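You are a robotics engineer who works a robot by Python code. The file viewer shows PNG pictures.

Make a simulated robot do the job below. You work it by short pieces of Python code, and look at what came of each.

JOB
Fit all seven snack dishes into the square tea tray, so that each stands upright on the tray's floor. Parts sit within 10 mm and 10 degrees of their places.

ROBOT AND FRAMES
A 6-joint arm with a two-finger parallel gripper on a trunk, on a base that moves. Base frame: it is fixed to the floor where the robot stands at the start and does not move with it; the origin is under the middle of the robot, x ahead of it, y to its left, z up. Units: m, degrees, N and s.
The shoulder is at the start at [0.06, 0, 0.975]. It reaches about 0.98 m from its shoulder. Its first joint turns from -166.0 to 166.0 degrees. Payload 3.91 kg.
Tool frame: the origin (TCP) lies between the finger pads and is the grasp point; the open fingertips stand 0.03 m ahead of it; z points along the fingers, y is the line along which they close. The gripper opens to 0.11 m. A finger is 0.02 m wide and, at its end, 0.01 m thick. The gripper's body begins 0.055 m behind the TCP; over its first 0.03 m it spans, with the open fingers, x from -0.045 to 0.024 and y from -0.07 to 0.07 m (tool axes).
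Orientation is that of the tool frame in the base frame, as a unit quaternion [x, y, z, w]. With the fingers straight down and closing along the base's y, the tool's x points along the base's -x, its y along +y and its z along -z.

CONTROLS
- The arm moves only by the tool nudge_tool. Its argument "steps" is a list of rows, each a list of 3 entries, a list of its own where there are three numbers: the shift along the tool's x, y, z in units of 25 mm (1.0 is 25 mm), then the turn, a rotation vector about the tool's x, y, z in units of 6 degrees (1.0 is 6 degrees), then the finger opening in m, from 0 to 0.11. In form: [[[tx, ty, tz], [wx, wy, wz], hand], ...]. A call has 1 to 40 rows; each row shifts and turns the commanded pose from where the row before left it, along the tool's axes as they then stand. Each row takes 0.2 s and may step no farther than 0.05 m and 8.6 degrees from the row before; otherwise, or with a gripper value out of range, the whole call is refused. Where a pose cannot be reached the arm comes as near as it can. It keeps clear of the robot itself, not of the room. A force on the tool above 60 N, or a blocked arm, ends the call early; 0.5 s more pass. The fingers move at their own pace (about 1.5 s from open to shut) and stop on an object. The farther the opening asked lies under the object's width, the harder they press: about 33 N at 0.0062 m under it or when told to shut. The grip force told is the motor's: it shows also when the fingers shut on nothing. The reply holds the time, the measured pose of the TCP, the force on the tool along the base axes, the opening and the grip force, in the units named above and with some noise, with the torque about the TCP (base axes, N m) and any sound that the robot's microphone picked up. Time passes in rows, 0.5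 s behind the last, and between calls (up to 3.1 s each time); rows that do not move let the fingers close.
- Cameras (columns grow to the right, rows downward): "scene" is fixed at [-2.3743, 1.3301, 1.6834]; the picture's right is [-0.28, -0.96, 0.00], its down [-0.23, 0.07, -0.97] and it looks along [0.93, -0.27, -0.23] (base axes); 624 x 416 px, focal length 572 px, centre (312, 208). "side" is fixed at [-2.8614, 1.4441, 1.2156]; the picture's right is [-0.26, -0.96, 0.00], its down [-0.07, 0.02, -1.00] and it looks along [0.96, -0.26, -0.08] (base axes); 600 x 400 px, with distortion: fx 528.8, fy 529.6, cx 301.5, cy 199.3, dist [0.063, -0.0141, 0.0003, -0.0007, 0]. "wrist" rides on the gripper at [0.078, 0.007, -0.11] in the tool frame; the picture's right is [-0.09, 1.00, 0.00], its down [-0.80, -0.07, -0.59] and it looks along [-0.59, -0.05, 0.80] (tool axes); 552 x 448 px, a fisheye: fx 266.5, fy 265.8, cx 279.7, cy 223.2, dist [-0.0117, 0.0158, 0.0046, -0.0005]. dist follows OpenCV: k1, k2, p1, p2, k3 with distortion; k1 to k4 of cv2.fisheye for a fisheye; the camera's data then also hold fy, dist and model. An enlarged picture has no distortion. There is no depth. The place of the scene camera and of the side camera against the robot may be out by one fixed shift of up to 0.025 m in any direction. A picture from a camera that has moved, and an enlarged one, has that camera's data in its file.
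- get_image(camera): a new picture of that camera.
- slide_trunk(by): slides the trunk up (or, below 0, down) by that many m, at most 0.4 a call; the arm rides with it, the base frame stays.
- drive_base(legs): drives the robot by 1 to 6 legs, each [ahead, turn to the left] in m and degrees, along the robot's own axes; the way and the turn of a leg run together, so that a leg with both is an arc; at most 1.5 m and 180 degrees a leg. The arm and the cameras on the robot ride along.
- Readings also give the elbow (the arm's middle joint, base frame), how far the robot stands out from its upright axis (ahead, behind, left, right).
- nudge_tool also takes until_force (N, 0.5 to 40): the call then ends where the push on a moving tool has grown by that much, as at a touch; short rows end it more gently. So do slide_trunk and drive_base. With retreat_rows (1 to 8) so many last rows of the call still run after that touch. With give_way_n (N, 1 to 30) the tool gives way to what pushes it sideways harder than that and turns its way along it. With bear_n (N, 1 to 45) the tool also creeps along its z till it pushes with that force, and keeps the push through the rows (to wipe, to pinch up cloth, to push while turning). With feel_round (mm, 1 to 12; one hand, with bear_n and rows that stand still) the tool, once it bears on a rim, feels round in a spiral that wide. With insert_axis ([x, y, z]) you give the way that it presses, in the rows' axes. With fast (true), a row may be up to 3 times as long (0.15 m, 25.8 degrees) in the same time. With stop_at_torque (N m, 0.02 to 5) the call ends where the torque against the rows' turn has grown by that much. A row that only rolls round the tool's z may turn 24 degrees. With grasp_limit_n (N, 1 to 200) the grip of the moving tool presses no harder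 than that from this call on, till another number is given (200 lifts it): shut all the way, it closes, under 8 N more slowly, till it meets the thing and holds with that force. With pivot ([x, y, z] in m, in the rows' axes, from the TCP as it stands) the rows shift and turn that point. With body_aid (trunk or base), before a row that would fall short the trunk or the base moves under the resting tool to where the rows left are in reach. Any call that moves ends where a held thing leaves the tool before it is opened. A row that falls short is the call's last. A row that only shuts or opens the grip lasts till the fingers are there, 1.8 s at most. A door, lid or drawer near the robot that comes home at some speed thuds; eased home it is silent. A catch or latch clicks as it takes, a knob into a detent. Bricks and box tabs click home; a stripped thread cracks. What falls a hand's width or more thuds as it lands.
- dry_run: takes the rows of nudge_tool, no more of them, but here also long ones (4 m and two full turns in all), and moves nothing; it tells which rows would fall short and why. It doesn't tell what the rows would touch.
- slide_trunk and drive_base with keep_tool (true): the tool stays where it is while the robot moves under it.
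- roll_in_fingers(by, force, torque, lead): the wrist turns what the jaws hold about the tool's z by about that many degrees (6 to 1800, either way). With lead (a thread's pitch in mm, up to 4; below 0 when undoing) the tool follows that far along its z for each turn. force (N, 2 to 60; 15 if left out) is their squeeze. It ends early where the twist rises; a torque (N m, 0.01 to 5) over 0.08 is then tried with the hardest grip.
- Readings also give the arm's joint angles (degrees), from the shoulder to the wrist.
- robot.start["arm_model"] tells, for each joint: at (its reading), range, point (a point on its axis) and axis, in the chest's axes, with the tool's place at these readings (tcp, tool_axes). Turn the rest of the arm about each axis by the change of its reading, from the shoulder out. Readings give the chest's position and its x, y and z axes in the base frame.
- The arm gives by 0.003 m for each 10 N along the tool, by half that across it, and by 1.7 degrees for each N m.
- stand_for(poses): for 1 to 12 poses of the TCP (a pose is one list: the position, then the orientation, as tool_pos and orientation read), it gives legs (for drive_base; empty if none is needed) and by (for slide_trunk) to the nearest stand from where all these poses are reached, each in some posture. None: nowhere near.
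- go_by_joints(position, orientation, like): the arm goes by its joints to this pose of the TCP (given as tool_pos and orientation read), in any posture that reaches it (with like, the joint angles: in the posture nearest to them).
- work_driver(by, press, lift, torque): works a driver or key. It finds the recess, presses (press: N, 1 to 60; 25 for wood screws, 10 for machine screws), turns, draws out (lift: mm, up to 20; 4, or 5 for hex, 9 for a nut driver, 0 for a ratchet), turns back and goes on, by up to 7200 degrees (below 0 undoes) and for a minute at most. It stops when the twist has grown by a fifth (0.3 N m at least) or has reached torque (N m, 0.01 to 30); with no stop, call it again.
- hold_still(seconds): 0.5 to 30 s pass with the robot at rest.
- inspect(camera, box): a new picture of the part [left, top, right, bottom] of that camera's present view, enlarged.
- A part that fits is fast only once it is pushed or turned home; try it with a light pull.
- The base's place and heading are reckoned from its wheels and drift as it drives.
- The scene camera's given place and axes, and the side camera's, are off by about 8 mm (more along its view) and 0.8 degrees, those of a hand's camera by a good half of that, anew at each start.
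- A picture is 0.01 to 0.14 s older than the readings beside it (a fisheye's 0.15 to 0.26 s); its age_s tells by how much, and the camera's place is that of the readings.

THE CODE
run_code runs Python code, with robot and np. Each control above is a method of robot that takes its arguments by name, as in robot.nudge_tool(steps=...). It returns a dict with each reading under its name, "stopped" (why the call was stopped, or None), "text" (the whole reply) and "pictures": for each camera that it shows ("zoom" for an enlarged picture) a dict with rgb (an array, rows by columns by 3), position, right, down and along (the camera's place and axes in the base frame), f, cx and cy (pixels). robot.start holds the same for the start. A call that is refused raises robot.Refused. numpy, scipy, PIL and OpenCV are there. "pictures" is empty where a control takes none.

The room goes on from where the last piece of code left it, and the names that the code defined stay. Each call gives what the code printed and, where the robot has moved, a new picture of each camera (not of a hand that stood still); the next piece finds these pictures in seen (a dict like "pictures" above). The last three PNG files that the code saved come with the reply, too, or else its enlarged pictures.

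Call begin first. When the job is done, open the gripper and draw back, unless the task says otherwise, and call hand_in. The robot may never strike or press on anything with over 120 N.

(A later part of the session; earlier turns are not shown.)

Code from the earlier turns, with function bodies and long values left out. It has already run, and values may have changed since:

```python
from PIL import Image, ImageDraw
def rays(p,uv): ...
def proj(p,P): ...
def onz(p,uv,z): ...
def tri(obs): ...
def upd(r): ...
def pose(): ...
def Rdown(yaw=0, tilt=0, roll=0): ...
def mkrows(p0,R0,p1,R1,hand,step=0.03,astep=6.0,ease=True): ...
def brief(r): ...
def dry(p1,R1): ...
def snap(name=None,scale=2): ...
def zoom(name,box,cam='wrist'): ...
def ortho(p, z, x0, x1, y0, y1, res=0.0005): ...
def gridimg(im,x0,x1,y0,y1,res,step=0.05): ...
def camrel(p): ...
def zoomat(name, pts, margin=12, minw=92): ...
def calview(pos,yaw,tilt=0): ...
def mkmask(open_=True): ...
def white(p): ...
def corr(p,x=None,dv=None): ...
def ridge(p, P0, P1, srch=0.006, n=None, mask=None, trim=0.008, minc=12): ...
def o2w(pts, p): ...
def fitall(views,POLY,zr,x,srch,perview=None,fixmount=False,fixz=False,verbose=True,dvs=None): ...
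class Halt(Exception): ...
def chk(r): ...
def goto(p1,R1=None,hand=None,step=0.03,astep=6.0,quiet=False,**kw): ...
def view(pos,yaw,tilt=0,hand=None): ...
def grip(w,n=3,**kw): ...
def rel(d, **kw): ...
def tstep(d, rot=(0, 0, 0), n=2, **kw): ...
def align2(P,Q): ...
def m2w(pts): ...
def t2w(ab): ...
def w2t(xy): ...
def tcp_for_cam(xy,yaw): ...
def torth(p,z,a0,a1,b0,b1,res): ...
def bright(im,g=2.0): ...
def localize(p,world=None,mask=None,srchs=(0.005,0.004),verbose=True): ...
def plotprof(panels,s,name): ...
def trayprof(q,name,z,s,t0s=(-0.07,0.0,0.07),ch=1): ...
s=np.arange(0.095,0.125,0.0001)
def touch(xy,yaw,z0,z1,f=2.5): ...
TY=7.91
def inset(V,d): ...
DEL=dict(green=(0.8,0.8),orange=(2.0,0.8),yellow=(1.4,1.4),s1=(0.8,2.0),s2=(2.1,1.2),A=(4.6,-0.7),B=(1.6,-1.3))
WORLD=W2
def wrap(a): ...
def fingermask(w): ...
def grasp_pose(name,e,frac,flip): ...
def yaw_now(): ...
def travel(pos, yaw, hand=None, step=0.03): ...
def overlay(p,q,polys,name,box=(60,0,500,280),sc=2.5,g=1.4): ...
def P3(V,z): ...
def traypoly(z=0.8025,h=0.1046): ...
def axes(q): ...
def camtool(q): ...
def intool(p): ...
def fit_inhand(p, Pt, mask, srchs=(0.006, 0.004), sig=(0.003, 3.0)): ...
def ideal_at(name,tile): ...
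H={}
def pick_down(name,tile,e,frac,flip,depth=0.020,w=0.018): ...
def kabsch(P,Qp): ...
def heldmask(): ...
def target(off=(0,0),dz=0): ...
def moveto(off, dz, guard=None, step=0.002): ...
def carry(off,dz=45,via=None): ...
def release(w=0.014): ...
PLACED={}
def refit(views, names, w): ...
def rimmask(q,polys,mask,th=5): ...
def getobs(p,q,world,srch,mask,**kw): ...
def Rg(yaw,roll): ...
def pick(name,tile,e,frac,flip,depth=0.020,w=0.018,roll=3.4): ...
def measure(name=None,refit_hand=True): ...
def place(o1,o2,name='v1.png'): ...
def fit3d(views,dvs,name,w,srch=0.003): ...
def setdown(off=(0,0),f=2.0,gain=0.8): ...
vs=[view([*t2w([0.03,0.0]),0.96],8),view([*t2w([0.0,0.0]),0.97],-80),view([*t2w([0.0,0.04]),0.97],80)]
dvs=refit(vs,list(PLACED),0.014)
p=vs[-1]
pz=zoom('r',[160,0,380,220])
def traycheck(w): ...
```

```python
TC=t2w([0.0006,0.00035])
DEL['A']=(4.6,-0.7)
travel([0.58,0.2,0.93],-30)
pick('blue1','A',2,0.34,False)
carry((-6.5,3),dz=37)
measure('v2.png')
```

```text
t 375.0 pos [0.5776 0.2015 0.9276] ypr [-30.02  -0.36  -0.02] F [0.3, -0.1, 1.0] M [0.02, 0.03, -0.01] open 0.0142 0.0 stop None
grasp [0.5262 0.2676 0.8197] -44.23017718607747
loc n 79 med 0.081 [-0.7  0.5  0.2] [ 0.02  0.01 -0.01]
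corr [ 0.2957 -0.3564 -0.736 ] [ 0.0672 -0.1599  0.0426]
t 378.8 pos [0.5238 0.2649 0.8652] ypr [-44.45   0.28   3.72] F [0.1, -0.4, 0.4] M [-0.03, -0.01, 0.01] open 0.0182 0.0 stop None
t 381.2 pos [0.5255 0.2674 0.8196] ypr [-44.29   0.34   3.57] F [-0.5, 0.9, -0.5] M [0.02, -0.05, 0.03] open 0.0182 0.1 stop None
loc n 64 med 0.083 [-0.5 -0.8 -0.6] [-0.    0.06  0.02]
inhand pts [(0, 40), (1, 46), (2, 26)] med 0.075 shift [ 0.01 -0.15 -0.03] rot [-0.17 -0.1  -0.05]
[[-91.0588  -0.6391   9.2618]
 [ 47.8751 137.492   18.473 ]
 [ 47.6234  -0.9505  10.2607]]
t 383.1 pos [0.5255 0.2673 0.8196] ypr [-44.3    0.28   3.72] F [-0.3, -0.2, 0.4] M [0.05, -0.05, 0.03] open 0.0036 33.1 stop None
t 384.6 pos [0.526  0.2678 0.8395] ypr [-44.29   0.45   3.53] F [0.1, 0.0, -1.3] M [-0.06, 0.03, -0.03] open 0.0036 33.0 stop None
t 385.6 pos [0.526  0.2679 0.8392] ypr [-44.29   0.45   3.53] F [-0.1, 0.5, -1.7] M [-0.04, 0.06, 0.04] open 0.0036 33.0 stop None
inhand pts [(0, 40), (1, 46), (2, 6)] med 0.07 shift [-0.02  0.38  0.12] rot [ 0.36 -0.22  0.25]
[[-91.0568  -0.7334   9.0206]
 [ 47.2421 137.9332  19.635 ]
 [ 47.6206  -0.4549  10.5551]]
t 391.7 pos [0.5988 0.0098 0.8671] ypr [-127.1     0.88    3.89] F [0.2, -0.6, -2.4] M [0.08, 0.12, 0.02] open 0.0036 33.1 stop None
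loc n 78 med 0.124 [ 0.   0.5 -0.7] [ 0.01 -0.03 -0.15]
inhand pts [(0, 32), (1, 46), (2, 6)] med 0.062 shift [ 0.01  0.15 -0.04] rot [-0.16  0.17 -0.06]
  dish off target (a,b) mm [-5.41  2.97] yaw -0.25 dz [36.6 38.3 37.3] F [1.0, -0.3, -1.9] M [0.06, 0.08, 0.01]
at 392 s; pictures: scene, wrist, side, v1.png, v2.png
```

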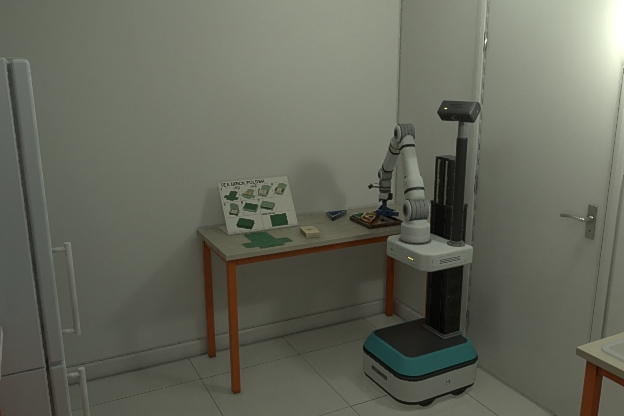

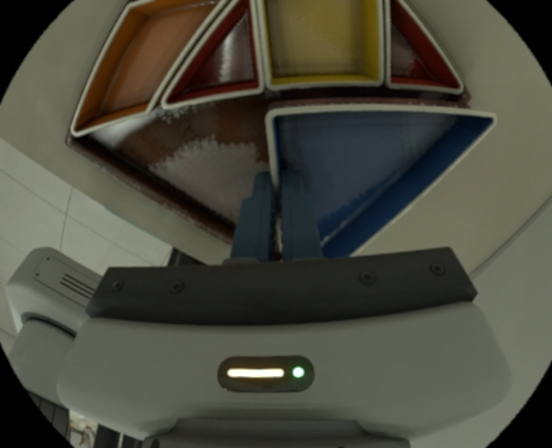

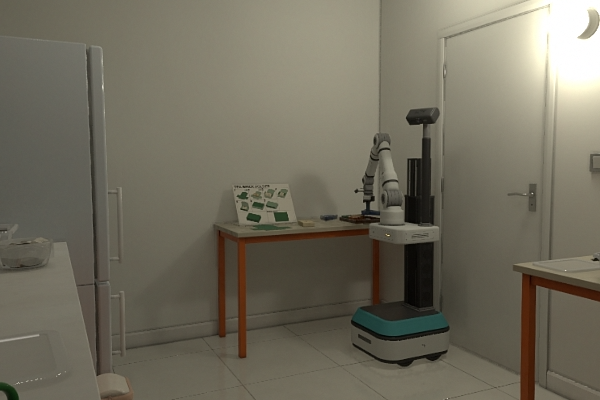

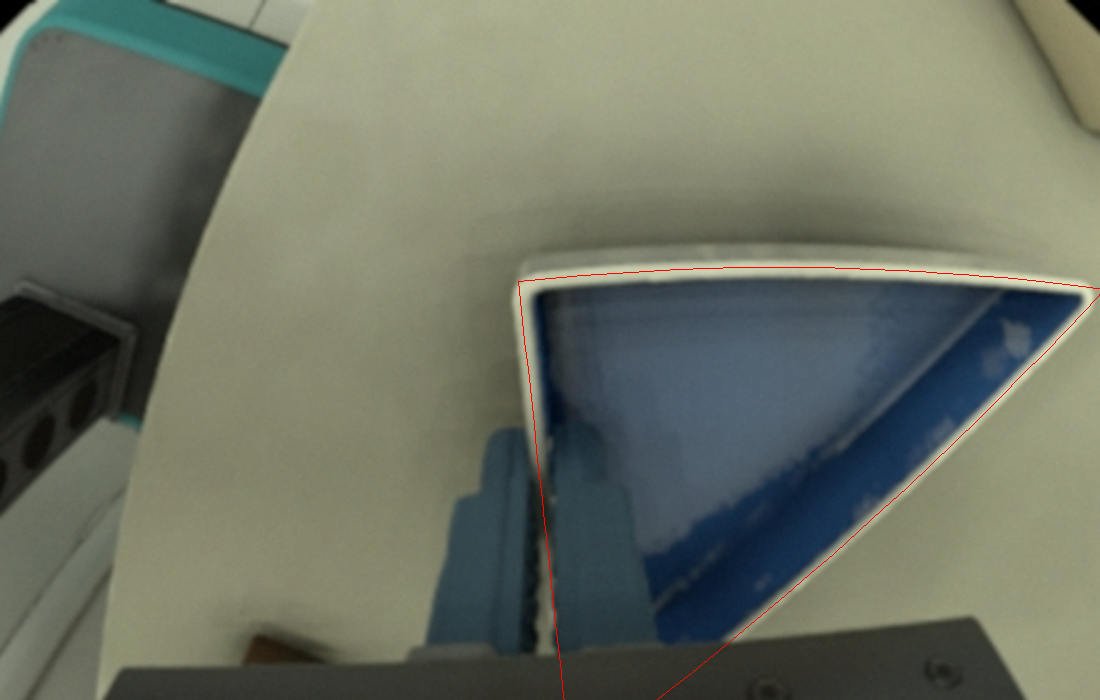

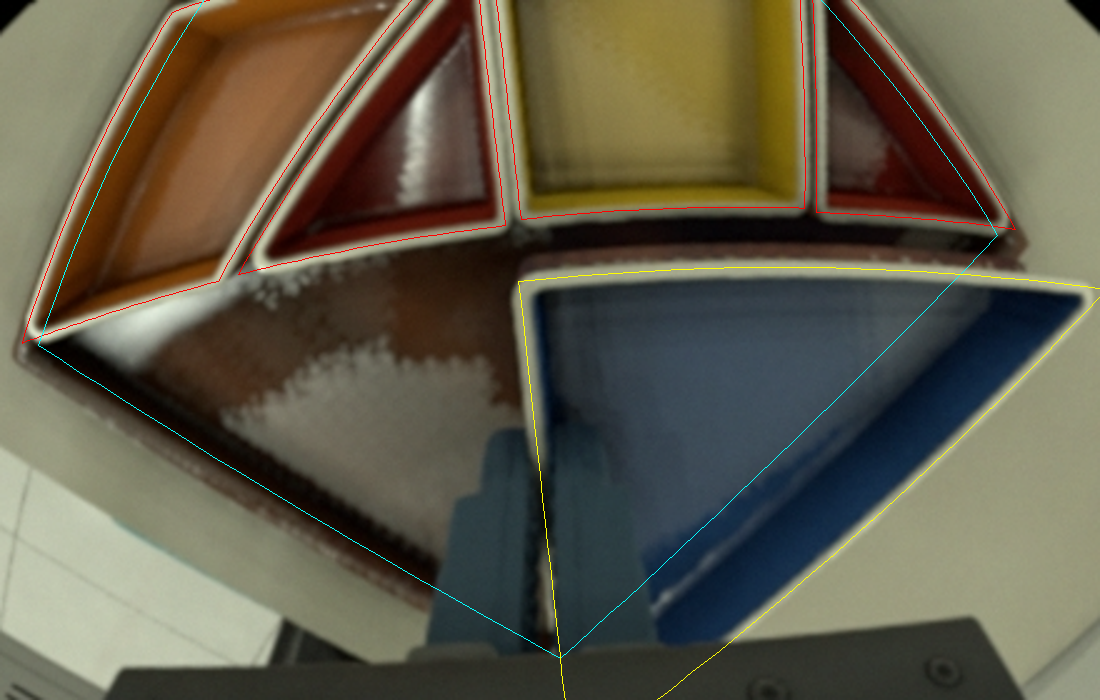

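```python
r=moveto((-6.3,2.8),3.5,guard=3,step=0.003)
if r['stopped']:raise Halt('touch')
measure()
r=moveto((-1.8,0.8),2.8,guard=3,step=0.002)
measure('v2.png')
```

```text
t 395.3 pos [0.5983 0.0094 0.833 ] ypr [-126.71    0.3     3.49] F [0.4, 0.6, -1.2] M [0.07, 0.07, 0.01] open 0.0036 32.9 stop None
loc n 55 med 0.049 [ 0.8 -0.4  0.1] [-0.04 -0.05 -0.06]
inhand pts [(0, 40), (1, 46), (2, 6)] med 0.058 shift [-0.08  0.01  0.09] rot [0.1  0.08 0.06]
  dish off target (a,b) mm [-5.75  2.65] yaw 0.19 dz [3.7 2.9 3.3] F [0.4, -0.1, -1.3] M [0.02, 0.11, 0.0]
t 397.0 pos [0.6034 0.0091 0.8333] ypr [-126.71    0.3     3.49] F [-0.2, -0.4, -1.3] M [0.06, 0.07, 0.03] open 0.0036 32.8 stop None
loc n 55 med 0.057 [ 0.7 -0.6 -0.3] [-0.03 -0.03 -0.08]
inhand pts [(0, 38), (1, 46), (2, 6)] med 0.044 shift [ 0.01 -0.01 -0.  ] rot [-0.    0.02  0.  ]
  dish off target (a,b) mm [-2.89  1.34] yaw 0.19 dz [3.  2.5 2.7] F [-0.7, 0.3, -1.8] M [0.05, 0.06, -0.02]
at 398 s; pictures: scene, wrist, side, v2.png
```

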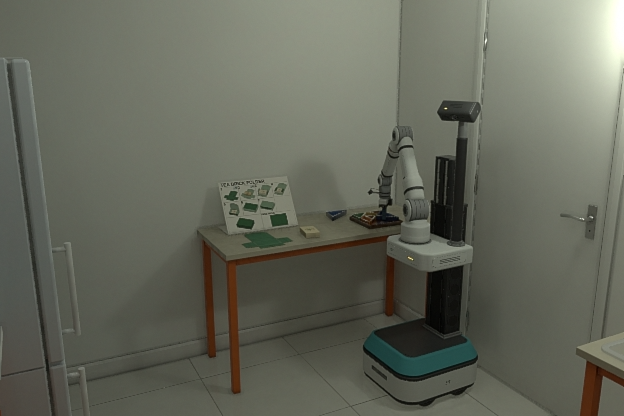

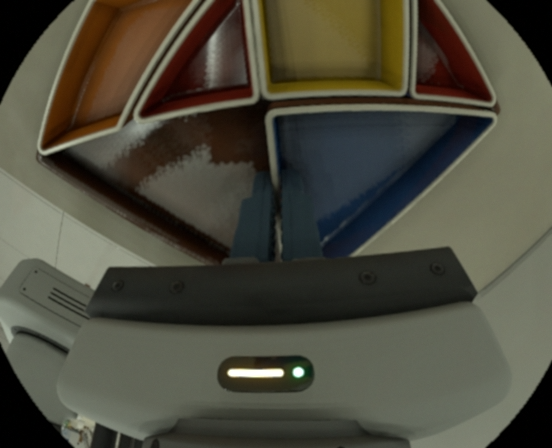

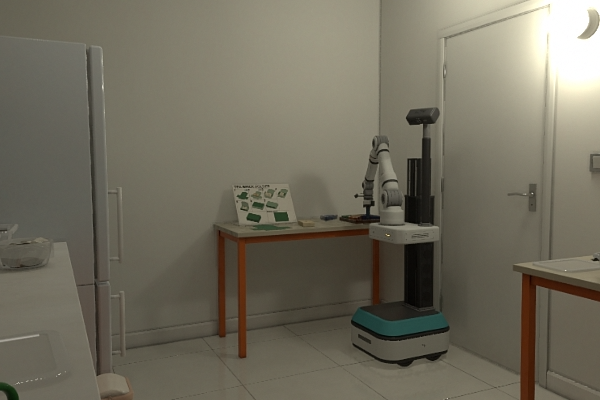

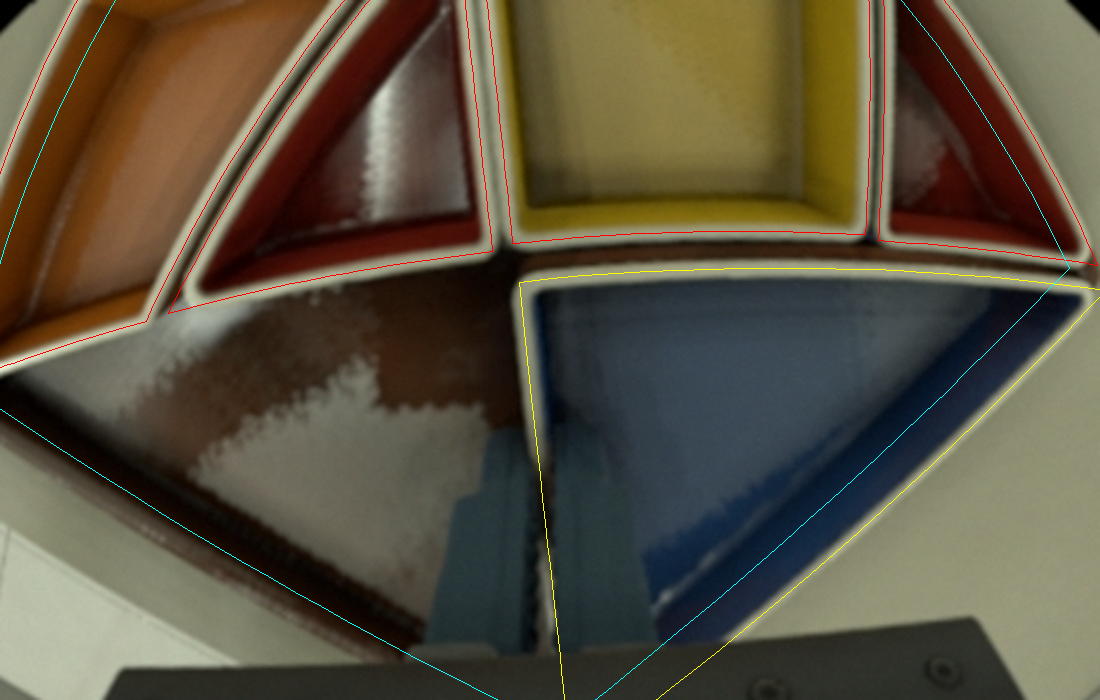

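```python
setdown((0,0),gain=0.9,f=2.5)
release()
travel([*t2w([-0.01,-0.02]),0.96],-80)
vs=[view([*t2w([-0.01,-0.02]),0.97],-80),view([*t2w([0.0,0.0]),0.98],8),view([*t2w([-0.03,0.02]),0.98],98)]
dvs=refit(vs,list(PLACED),0.014)
for k in PLACED: fit3d(vs,dvs,k,0.014)
p=vs[-1];overlay(p,corr(p,None,dvs[-1]),[(P3(*v),'red') for v in WORLD.values()]+[(traypoly(),'cyan')],'v0.png')
pz=zoom('r',[160,0,380,220]);Image.fromarray(bright(pz['rgb'],1.4)).resize((1000,1000),Image.BICUBIC).save('m.png')
```

```text
t 398.4 pos [0.6057 0.0088 0.8338] ypr [-126.71    0.3     3.49] F [0.1, 0.0, -1.6] M [0.07, 0.07, 0.0] open 0.0036 32.4 stop None
t 400.2 pos [0.6074 0.0074 0.8299] ypr [-126.76    0.2     3.69] F [0.0, -0.6, -1.1] M [0.05, -0.03, 0.01] open 0.0036 32.7 stop stopped in row 7: the force on the tool changed by as much as was asked; the commanded pose now lies on the row's line, as far along as the tool got
loc n 53 med 0.052 [ 0.1 -0.1 -0.3] [-0.   -0.02 -0.09]
  dish off target (a,b) mm [ 1.26 -0.72] yaw 0.19 dz [-0.5 -0.7 -0.6] F [0.1, 0.2, -0.8] M [0.05, -0.04, 0.02]
t 402.3 pos [0.6055 0.0073 0.831 ] ypr [-126.95    0.62    3.64] F [0.5, 0.3, 0.4] M [0.02, 0.01, 0.03] open 0.0136 0.0 stop None
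t 407.1 pos [0.6236 0.0288 0.9613] ypr [-79.77   0.09  -0.07] F [0.1, 0.3, 0.2] M [0.01, 0.03, -0.01] open 0.0136 0.0 stop None
refit med 0.058
  green green shift from tile [0.57 1.45] wanted (0.8, 0.8) yaw 0.07
  orange orange shift from tile [ 3.73 -0.09] wanted (2.3, 1.1) yaw -0.14
  red2 s1 shift from tile [0.86 2.86] wanted (0.9, 2.2) yaw -0.11
  yellow yellow shift from tile [2.62 2.41] wanted (1.7, 1.4) yaw 0.06
  red1 s2 shift from tile [2.92 1.08] wanted (2.7, 1.1) yaw 0.06
  blue1 A shift from tile [ 6.72 -0.57] wanted (4.6, -0.7) yaw -0.35
green rim z - expected (mm) [0.49 0.65 0.46] edges [1, 2]
orange rim z - expected (mm) [ 0.16 -0.16 -0.51 -0.19] edges [0, 3]
red2 rim z - expected (mm) [0.87 0.03 0.45] edges [0]
yellow rim z - expected (mm) [0. 0. 0. 0.] edges []
red1 rim z - expected (mm) [-0.32 -0.01 -0.32] edges [1]
blue1 rim z - expected (mm) [ 0.35  0.08 -0.56] edges [0, 2]
at 415 s; pictures: scene, wrist, side, v0.png, m.png
```

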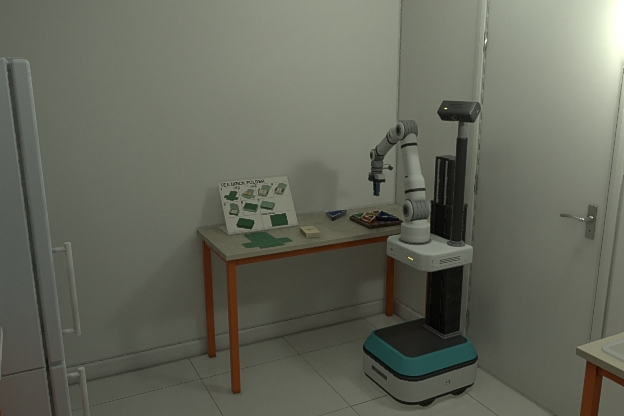

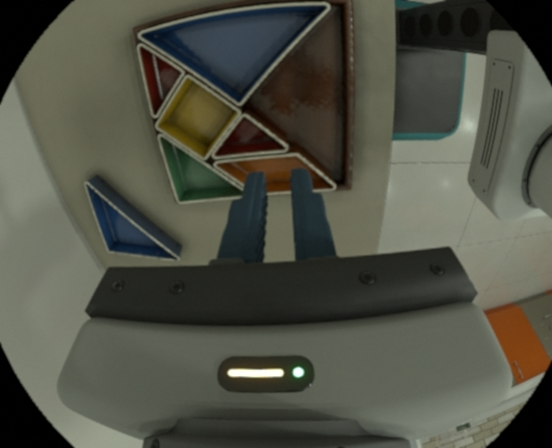

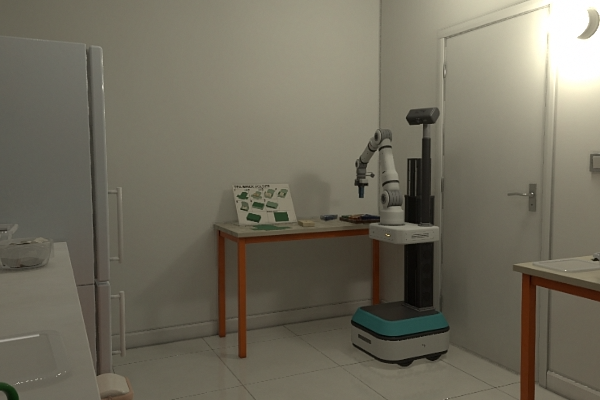

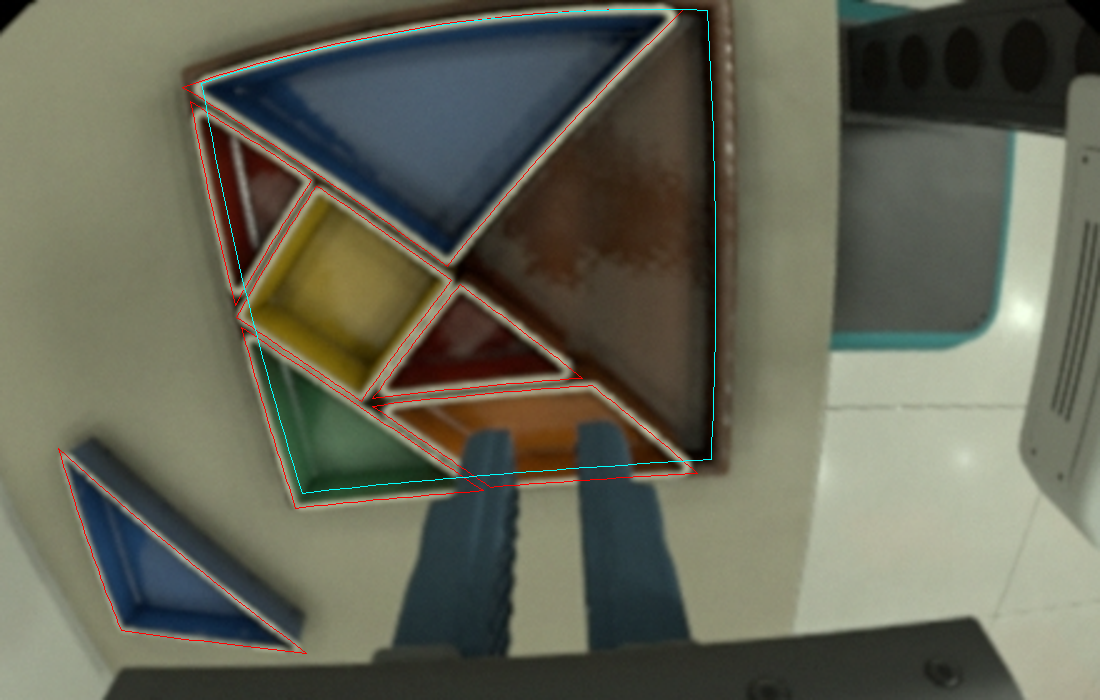

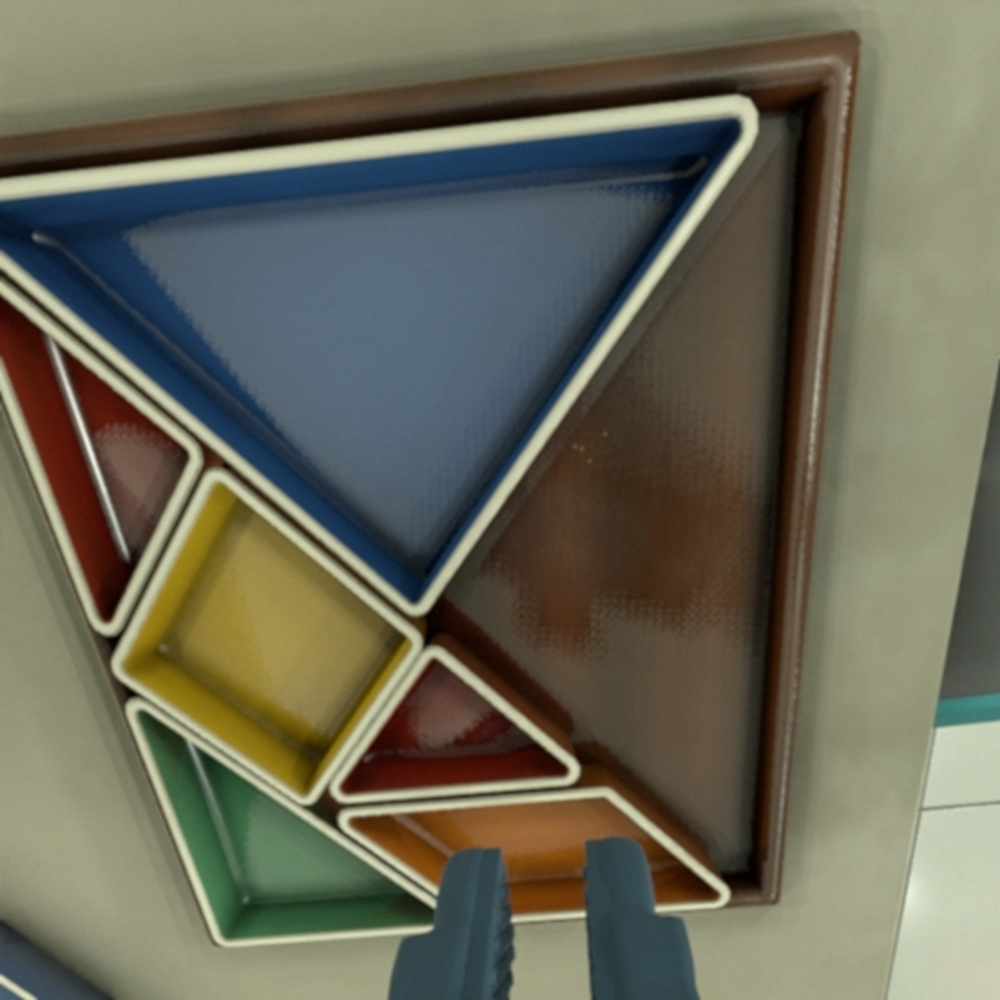

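```python
DEL['B']=(2.0,-1.6)
travel([0.72,0.15,0.95],0)
name,tile,e,depth,w='blue2','B',0,0.0115,0.018
g,yw,z=grasp_pose(name,e,0.5,False)
R1=Rg(yw,3.5);t1=np.r_[g,z]-R1.apply([0,-0.0004,0.03-depth]);print('grasp',t1,yw)
th=t1+R1.apply([0,0,-0.03])
goto([th[0],th[1],0.91],R1,hand=w,quiet=True);goto(th,R1,step=0.015,quiet=True)
upd(robot.hold_still(seconds=0.7));p=snap();dv=localize(p,mask=fingermask(w));tp,tR=camtool(corr(p,None,dv))
tstep(th-tp,(R1*tR.inv()).as_rotvec(degrees=True),n=0)
r=rel(t1-th,step=0.005,until_force=3)
upd(robot.hold_still(seconds=0.7));p=snap();dv=localize(p,mask=fingermask(w));tp,tR=camtool(corr(p,None,dv))
H.clear();H.update(name=name,tile=tile,e=e)
H['P0']=fit_inhand(p,tR.inv().apply(ideal_at(name,tile)-tp),fingermask(w),sig=(0.0005,0.3));print(H['P0']*1000,tp)
overlay(p,intool(p),[(H['P0'],'red')],'v1.png')
```

```text
t 419.0 pos [0.7197 0.1505 0.9501] ypr [-0.    0.23 -0.23] F [-0.1, 0.1, -0.1] M [-0.02, -0.02, -0.01] open 0.0136 0.0 stop None
grasp [0.8001 0.2066 0.8281] -47.34763129174141
loc n 127 med 0.116 [ 0.6 -0.4  0.2] [0.07 0.03 0.09]
t 423.9 pos [0.7982 0.2059 0.8565] ypr [-47.45  -0.42   3.32] F [-0.2, -1.0, -0.2] M [-0.01, 0.02, -0.02] open 0.0175 0.0 stop None
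t 425.8 pos [0.7991 0.2077 0.8288] ypr [-47.44  -0.27   3.37] F [-0.3, -0.6, 0.1] M [0.02, -0.01, 0.0] open 0.0175 0.0 stop None
loc n 96 med 0.098 [1.1 0.7 0.5] [0.01 0.14 0.01]
inhand pts [(0, 49), (1, 20), (2, 46)] med 0.085 shift [ 0.13 -0.04 -0.15] rot [-0.07 -0.09 -0.08]
[[ 97.1369  -1.2734  18.7615]
 [-98.9925  -0.4292  19.2212]
 [ -0.4941  97.0737  24.2291]] [0.7998 0.2079 0.8288]
at 427 s; pictures: scene, wrist, side, v1.png
```

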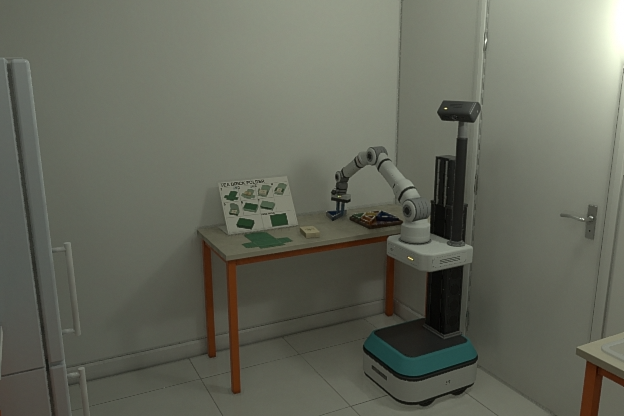

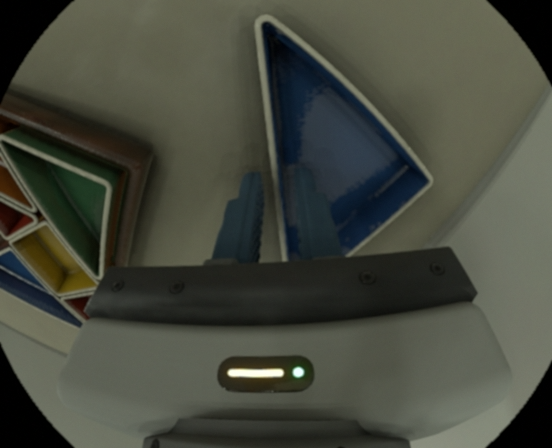

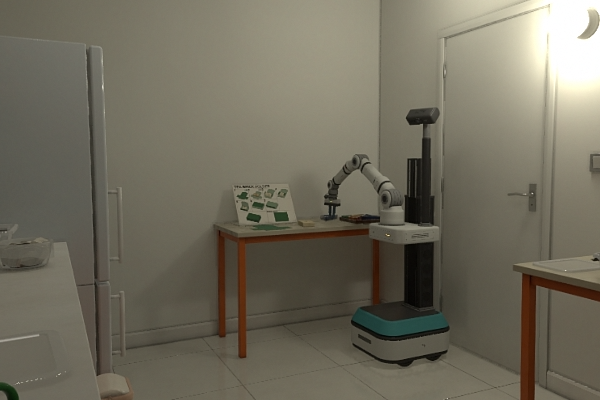

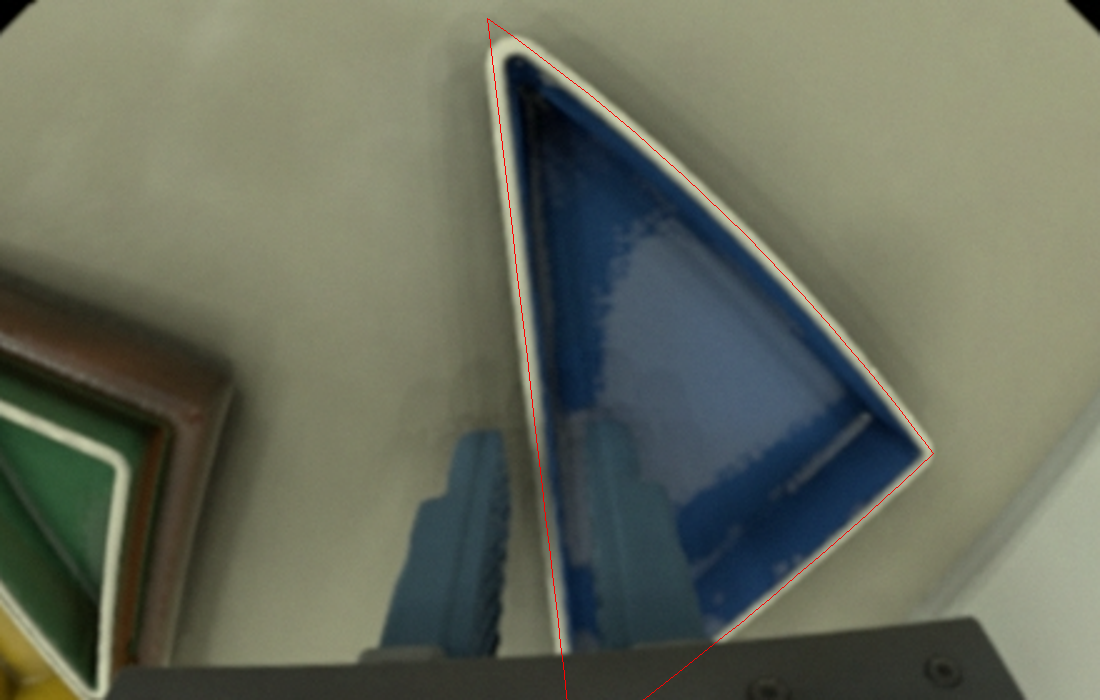

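```python
grip(0.0,4,grasp_limit_n=35)
rel([0,0,0.008],step=0.003)
r=upd(robot.hold_still(seconds=1));brief(r)
p=snap();H['P']=fit_inhand(p,H['P0'],fingermask(0.004),sig=(0.001,2.0));print(H['P']*1000)
r=upd(robot.hold_still(seconds=3));brief(r)
p=snap();H['P']=fit_inhand(p,H['P'],fingermask(0.004),sig=(0.001,2.0));print(H['P']*1000)
overlay(p,intool(p),[(H['P'],'red')],'v1.png')
```

```text
t 427.9 pos [0.7991 0.2078 0.829 ] ypr [-47.45  -0.38   3.42] F [-1.1, -0.1, 0.2] M [-0.04, -0.06, -0.01] open 0.0039 32.9 stop None
t 429.2 pos [0.7992 0.2091 0.8357] ypr [-47.55  -0.21   3.22] F [-0.1, 0.0, -1.5] M [-0.03, 0.05, -0.04] open 0.0039 32.8 stop None
t 430.2 pos [0.7991 0.209  0.8358] ypr [-47.55  -0.21   3.22] F [0.5, 0.0, -2.4] M [-0.06, 0.04, -0.03] open 0.0039 33.1 stop None
inhand pts [(0, 25), (1, 20), (2, 46)] med 0.074 shift [0.03 0.03 0.11] rot [0.56 0.08 0.29]
[[ 97.1681  -0.7288  18.7274]
 [-98.9623  -0.8914  19.4519]
 [ -0.9553  97.0597  25.2868]]
t 433.2 pos [0.7991 0.209  0.8358] ypr [-47.55  -0.21   3.22] F [0.3, -0.3, -1.7] M [-0.02, 0.03, 0.02] open 0.0039 33.1 stop None
inhand pts [(0, 25), (1, 20), (2, 46)] med 0.073 shift [-0.01  0.02 -0.01] rot [ 0.14  0.01 -0.  ]
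[[ 97.1535  -0.7021  18.7022]
 [-98.9767  -0.8602  19.4587]
 [ -0.9656  97.073   25.52  ]]
at 433 s; pictures: scene, wrist, side, v1.png
```

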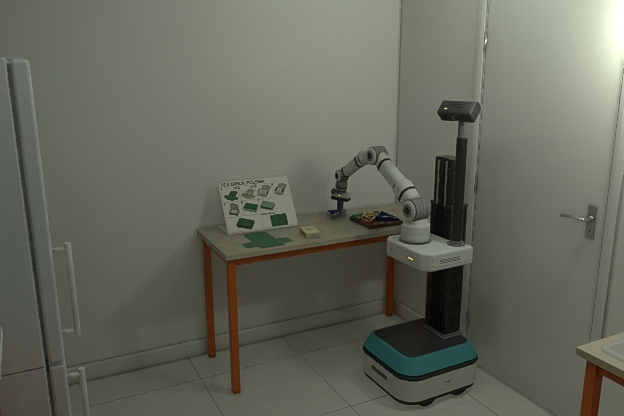

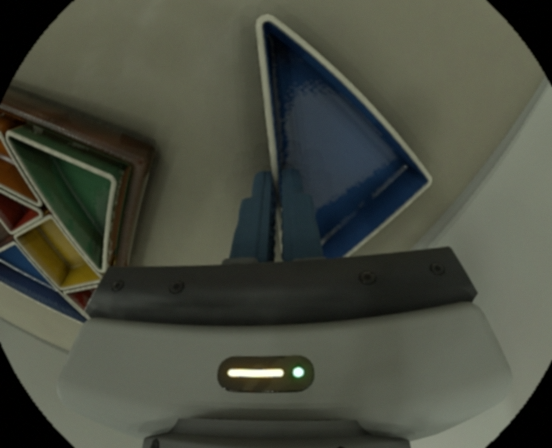

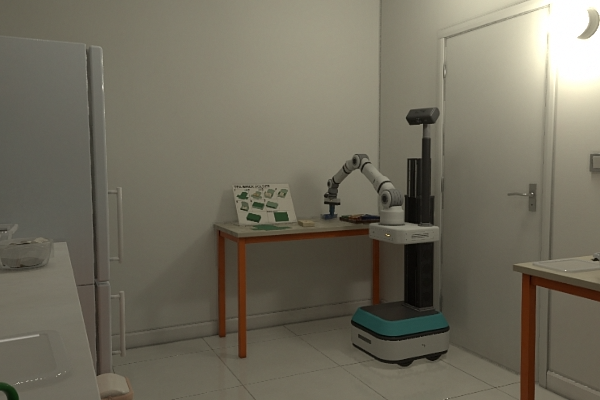

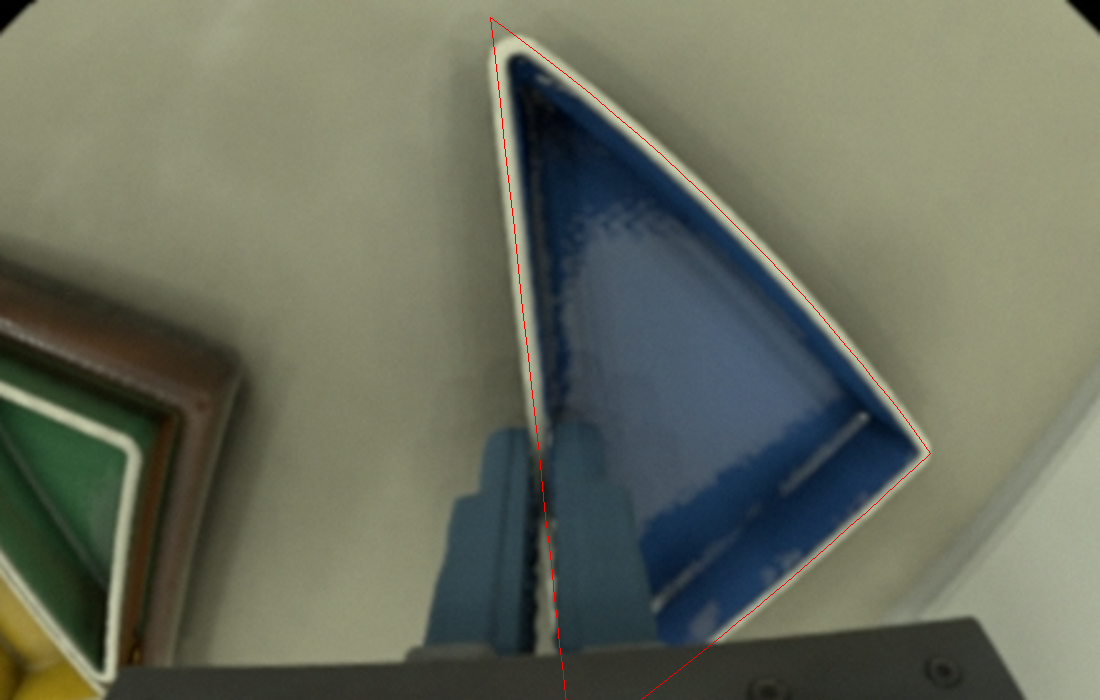

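```python
WORLD.pop('blue2')
carry((0,0),dz=36)
measure()
r=moveto((0,0),34,guard=3,step=0.002)
measure('v2.png')
```

```text
t 438.9 pos [0.5319 0.0344 0.8749] ypr [-82.06  -0.34   3.79] F [0.2, -0.1, -1.6] M [0.0, 0.08, 0.02] open 0.0039 32.9 stop None
loc n 39 med 0.063 [-0.3 -0.6 -0.6] [ 0.02  0.04 -0.05]
inhand pts [(0, 25), (1, 21)] med 0.046 shift [0.39 0.19 0.01] rot [ 0.05 -0.02 -0.06]
  dish off target (a,b) mm [ 0.3  -0.51] yaw 0.1 dz [36.3 36.8 36.1] F [-0.1, -0.8, -1.0] M [-0.01, 0.03, 0.0]
t 440.4 pos [0.5309 0.0362 0.8722] ypr [-82.06  -0.21   4.13] F [-0.8, 0.3, -1.9] M [0.0, 0.09, 0.02] open 0.0039 33.2 stop None
loc n 36 med 0.041 [-0.4  0.3 -0.3] [0.02 0.03 0.01]
inhand pts [(0, 26), (1, 21)] med 0.038 shift [0.   0.01 0.  ] rot [ 0.02 -0.02  0.01]
  dish off target (a,b) mm [0.6  0.67] yaw 0.09 dz [33.5 33.2 33.9] F [0.2, -0.1, -1.6] M [0.01, 0.07, 0.0]
at 441 s; pictures: scene, wrist, side, v2.png
```

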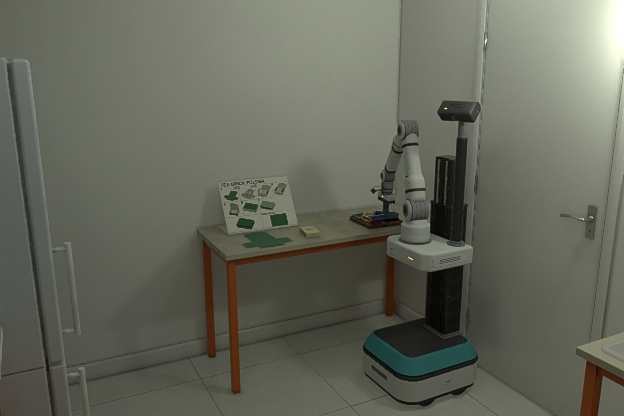

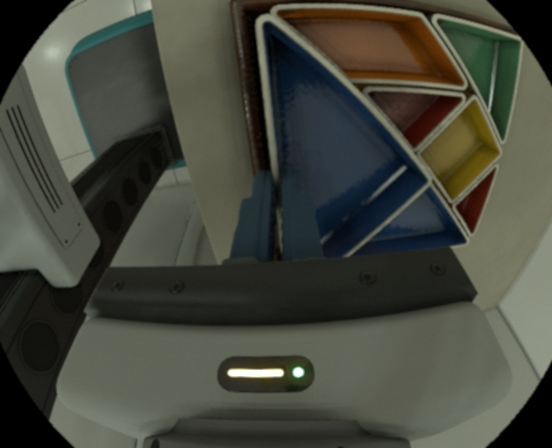

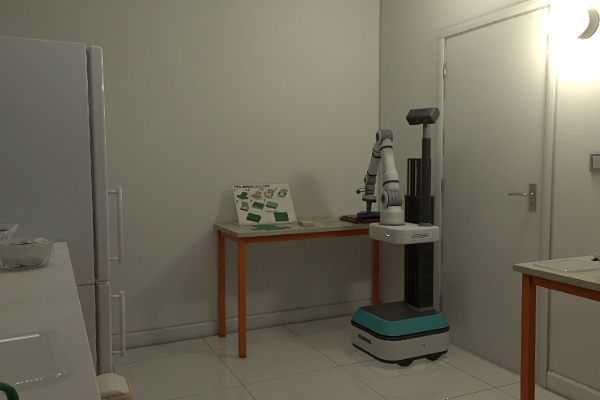

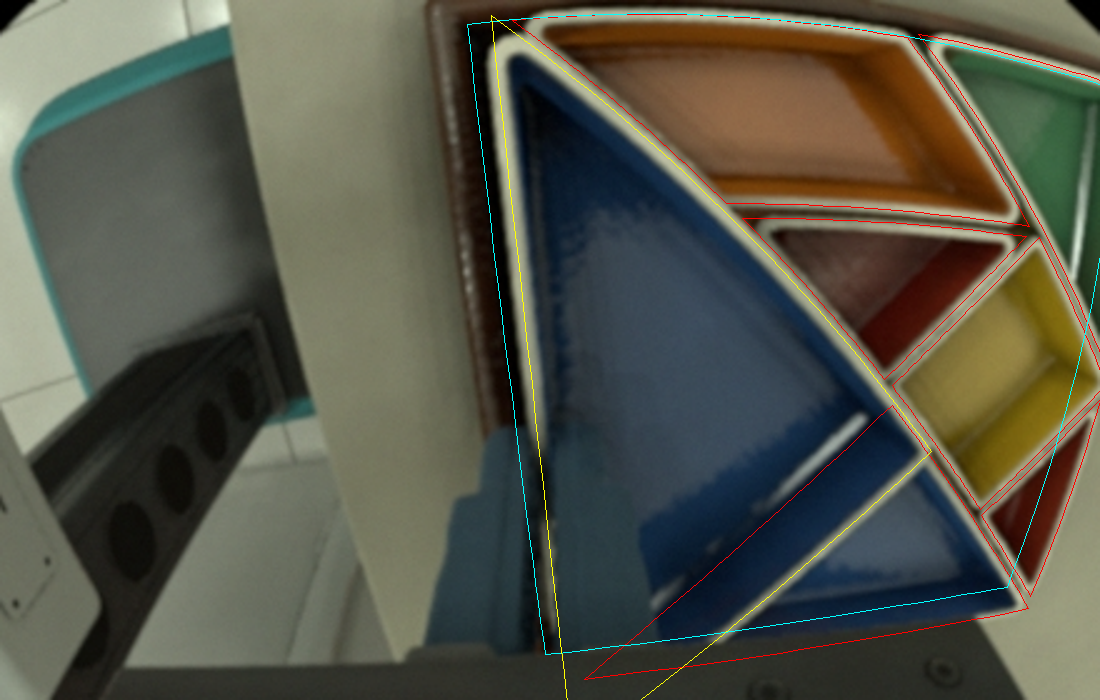

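```python
r=rel([0,0,-0.013],step=0.002,until_force=2.5)
measure(refit_hand=False)
if r['stopped']:raise Halt('touch')
r=rel([0,0,-0.016],step=0.002,until_force=2.5)
measure('v2.png',refit_hand=False)
```

```text
t 442.9 pos [0.5319 0.035  0.8601] ypr [-82.05  -0.12   4.05] F [1.0, -0.1, -2.1] M [0.0, 0.04, 0.01] open 0.0039 33.0 stop None
loc n 26 med 0.049 [-0.5  0.9 -0.3] [0.03 0.04 0.01]
  dish off target (a,b) mm [-0.16  0.33] yaw 0.01 dz [21.5 21.2 21.8] F [0.4, 0.3, -0.7] M [-0.01, 0.05, 0.0]
t 445.9 pos [0.5314 0.0354 0.8421] ypr [-82.06  -0.21   4.13] F [0.5, -0.2, -1.9] M [0.02, 0.07, 0.02] open 0.0039 33.2 stop None
loc n 18 med 0.05 [0.3 0.  0.6] [ 0.01 -0.03 -0.01]
  dish off target (a,b) mm [0.72 1.2 ] yaw 0.1 dz [3.8 3.6 4.2] F [0.5, 1.3, -1.9] M [0.02, 0.07, 0.0]
at 447 s; pictures: scene, wrist, side, v2.png
```

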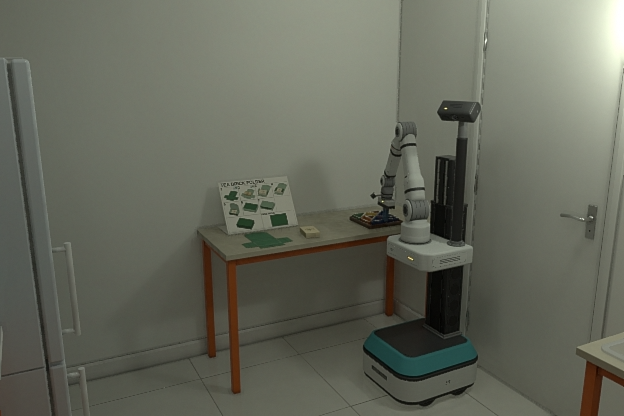

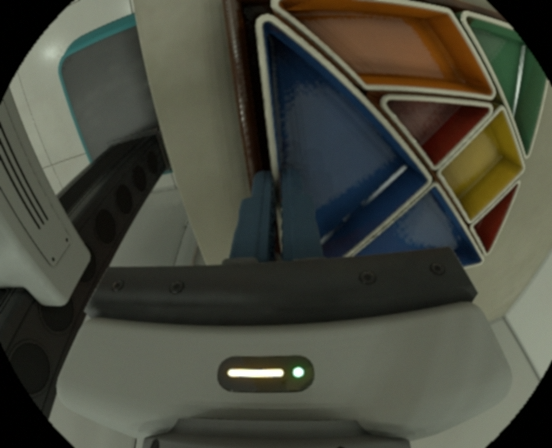

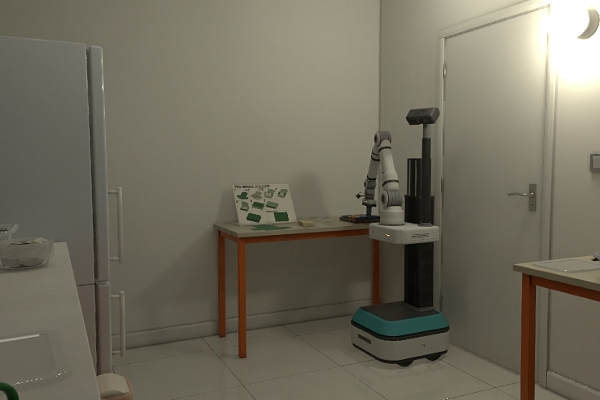

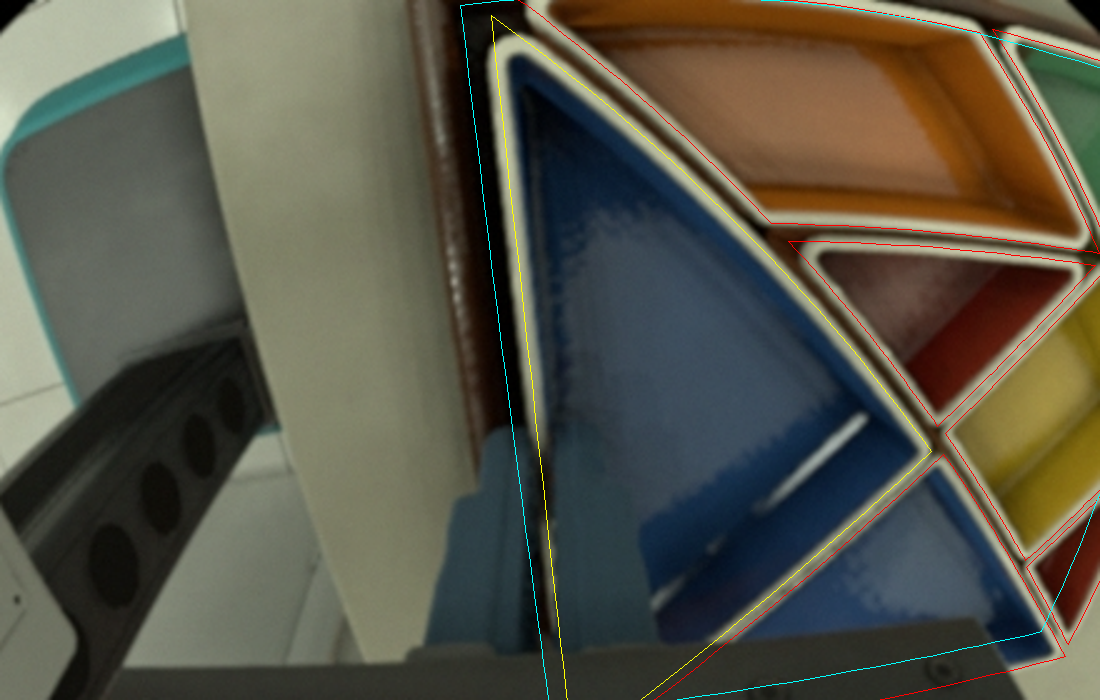

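```python
DEL['B']=(0.6,0.3)
setdown((0,0),gain=0.8,f=2.5)
release(0.012)
vs=[view([*t2w([-0.01,0.0]),1.0],-82),view([*t2w([0.0,0.0]),1.0],8),view([*t2w([0.0,0.0]),1.0],98)]
dvs=refit(vs,['blue2'],0.012)
p=vs[-1];overlay(p,corr(p,None,dvs[-1]),[(P3(*v),'red') for v in WORLD.values()]+[(traypoly(),'cyan')],'v0.png')
pz=zoom('r',[160,0,380,220]);Image.fromarray(bright(pz['rgb'],1.4)).resize((1000,1000),Image.BICUBIC).save('m.png')
```

```text
t 447.3 pos [0.5291 0.0348 0.8421] ypr [-82.31  -0.42   3.87] F [-0.5, 0.3, -2.5] M [0.01, 0.04, 0.01] open 0.0039 33.0 stop None
t 449.1 pos [0.5295 0.034  0.8388] ypr [-82.38  -0.26   3.88] F [-0.3, 0.8, -0.8] M [-0.03, 0.03, -0.02] open 0.0039 32.5 stop stopped in row 7: the force on the tool changed by as much as was asked; the commanded pose now lies on the row's line, as far along as the tool got
loc n 12 med 0.029 [-0.4 -0.  -0.8] [ 0.01  0.05 -0.01]
  dish off target (a,b) mm [ 0.06 -0.51] yaw -0.15 dz [-0.   0.4  0.1] F [-0.6, 1.0, -1.8] M [0.02, 0.05, 0.02]
t 451.2 pos [0.5295 0.0339 0.8386] ypr [-82.38  -0.26   3.88] F [0.1, -0.4, 0.4] M [0.0, -0.01, 0.01] open 0.0119 0.1 stop None
refit med 0.082
  blue2 B shift from tile [ 1.98 -0.78] wanted (0.6, 0.3) yaw -0.38
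at 462 s; pictures: scene, wrist, side, v0.png, m.png
```

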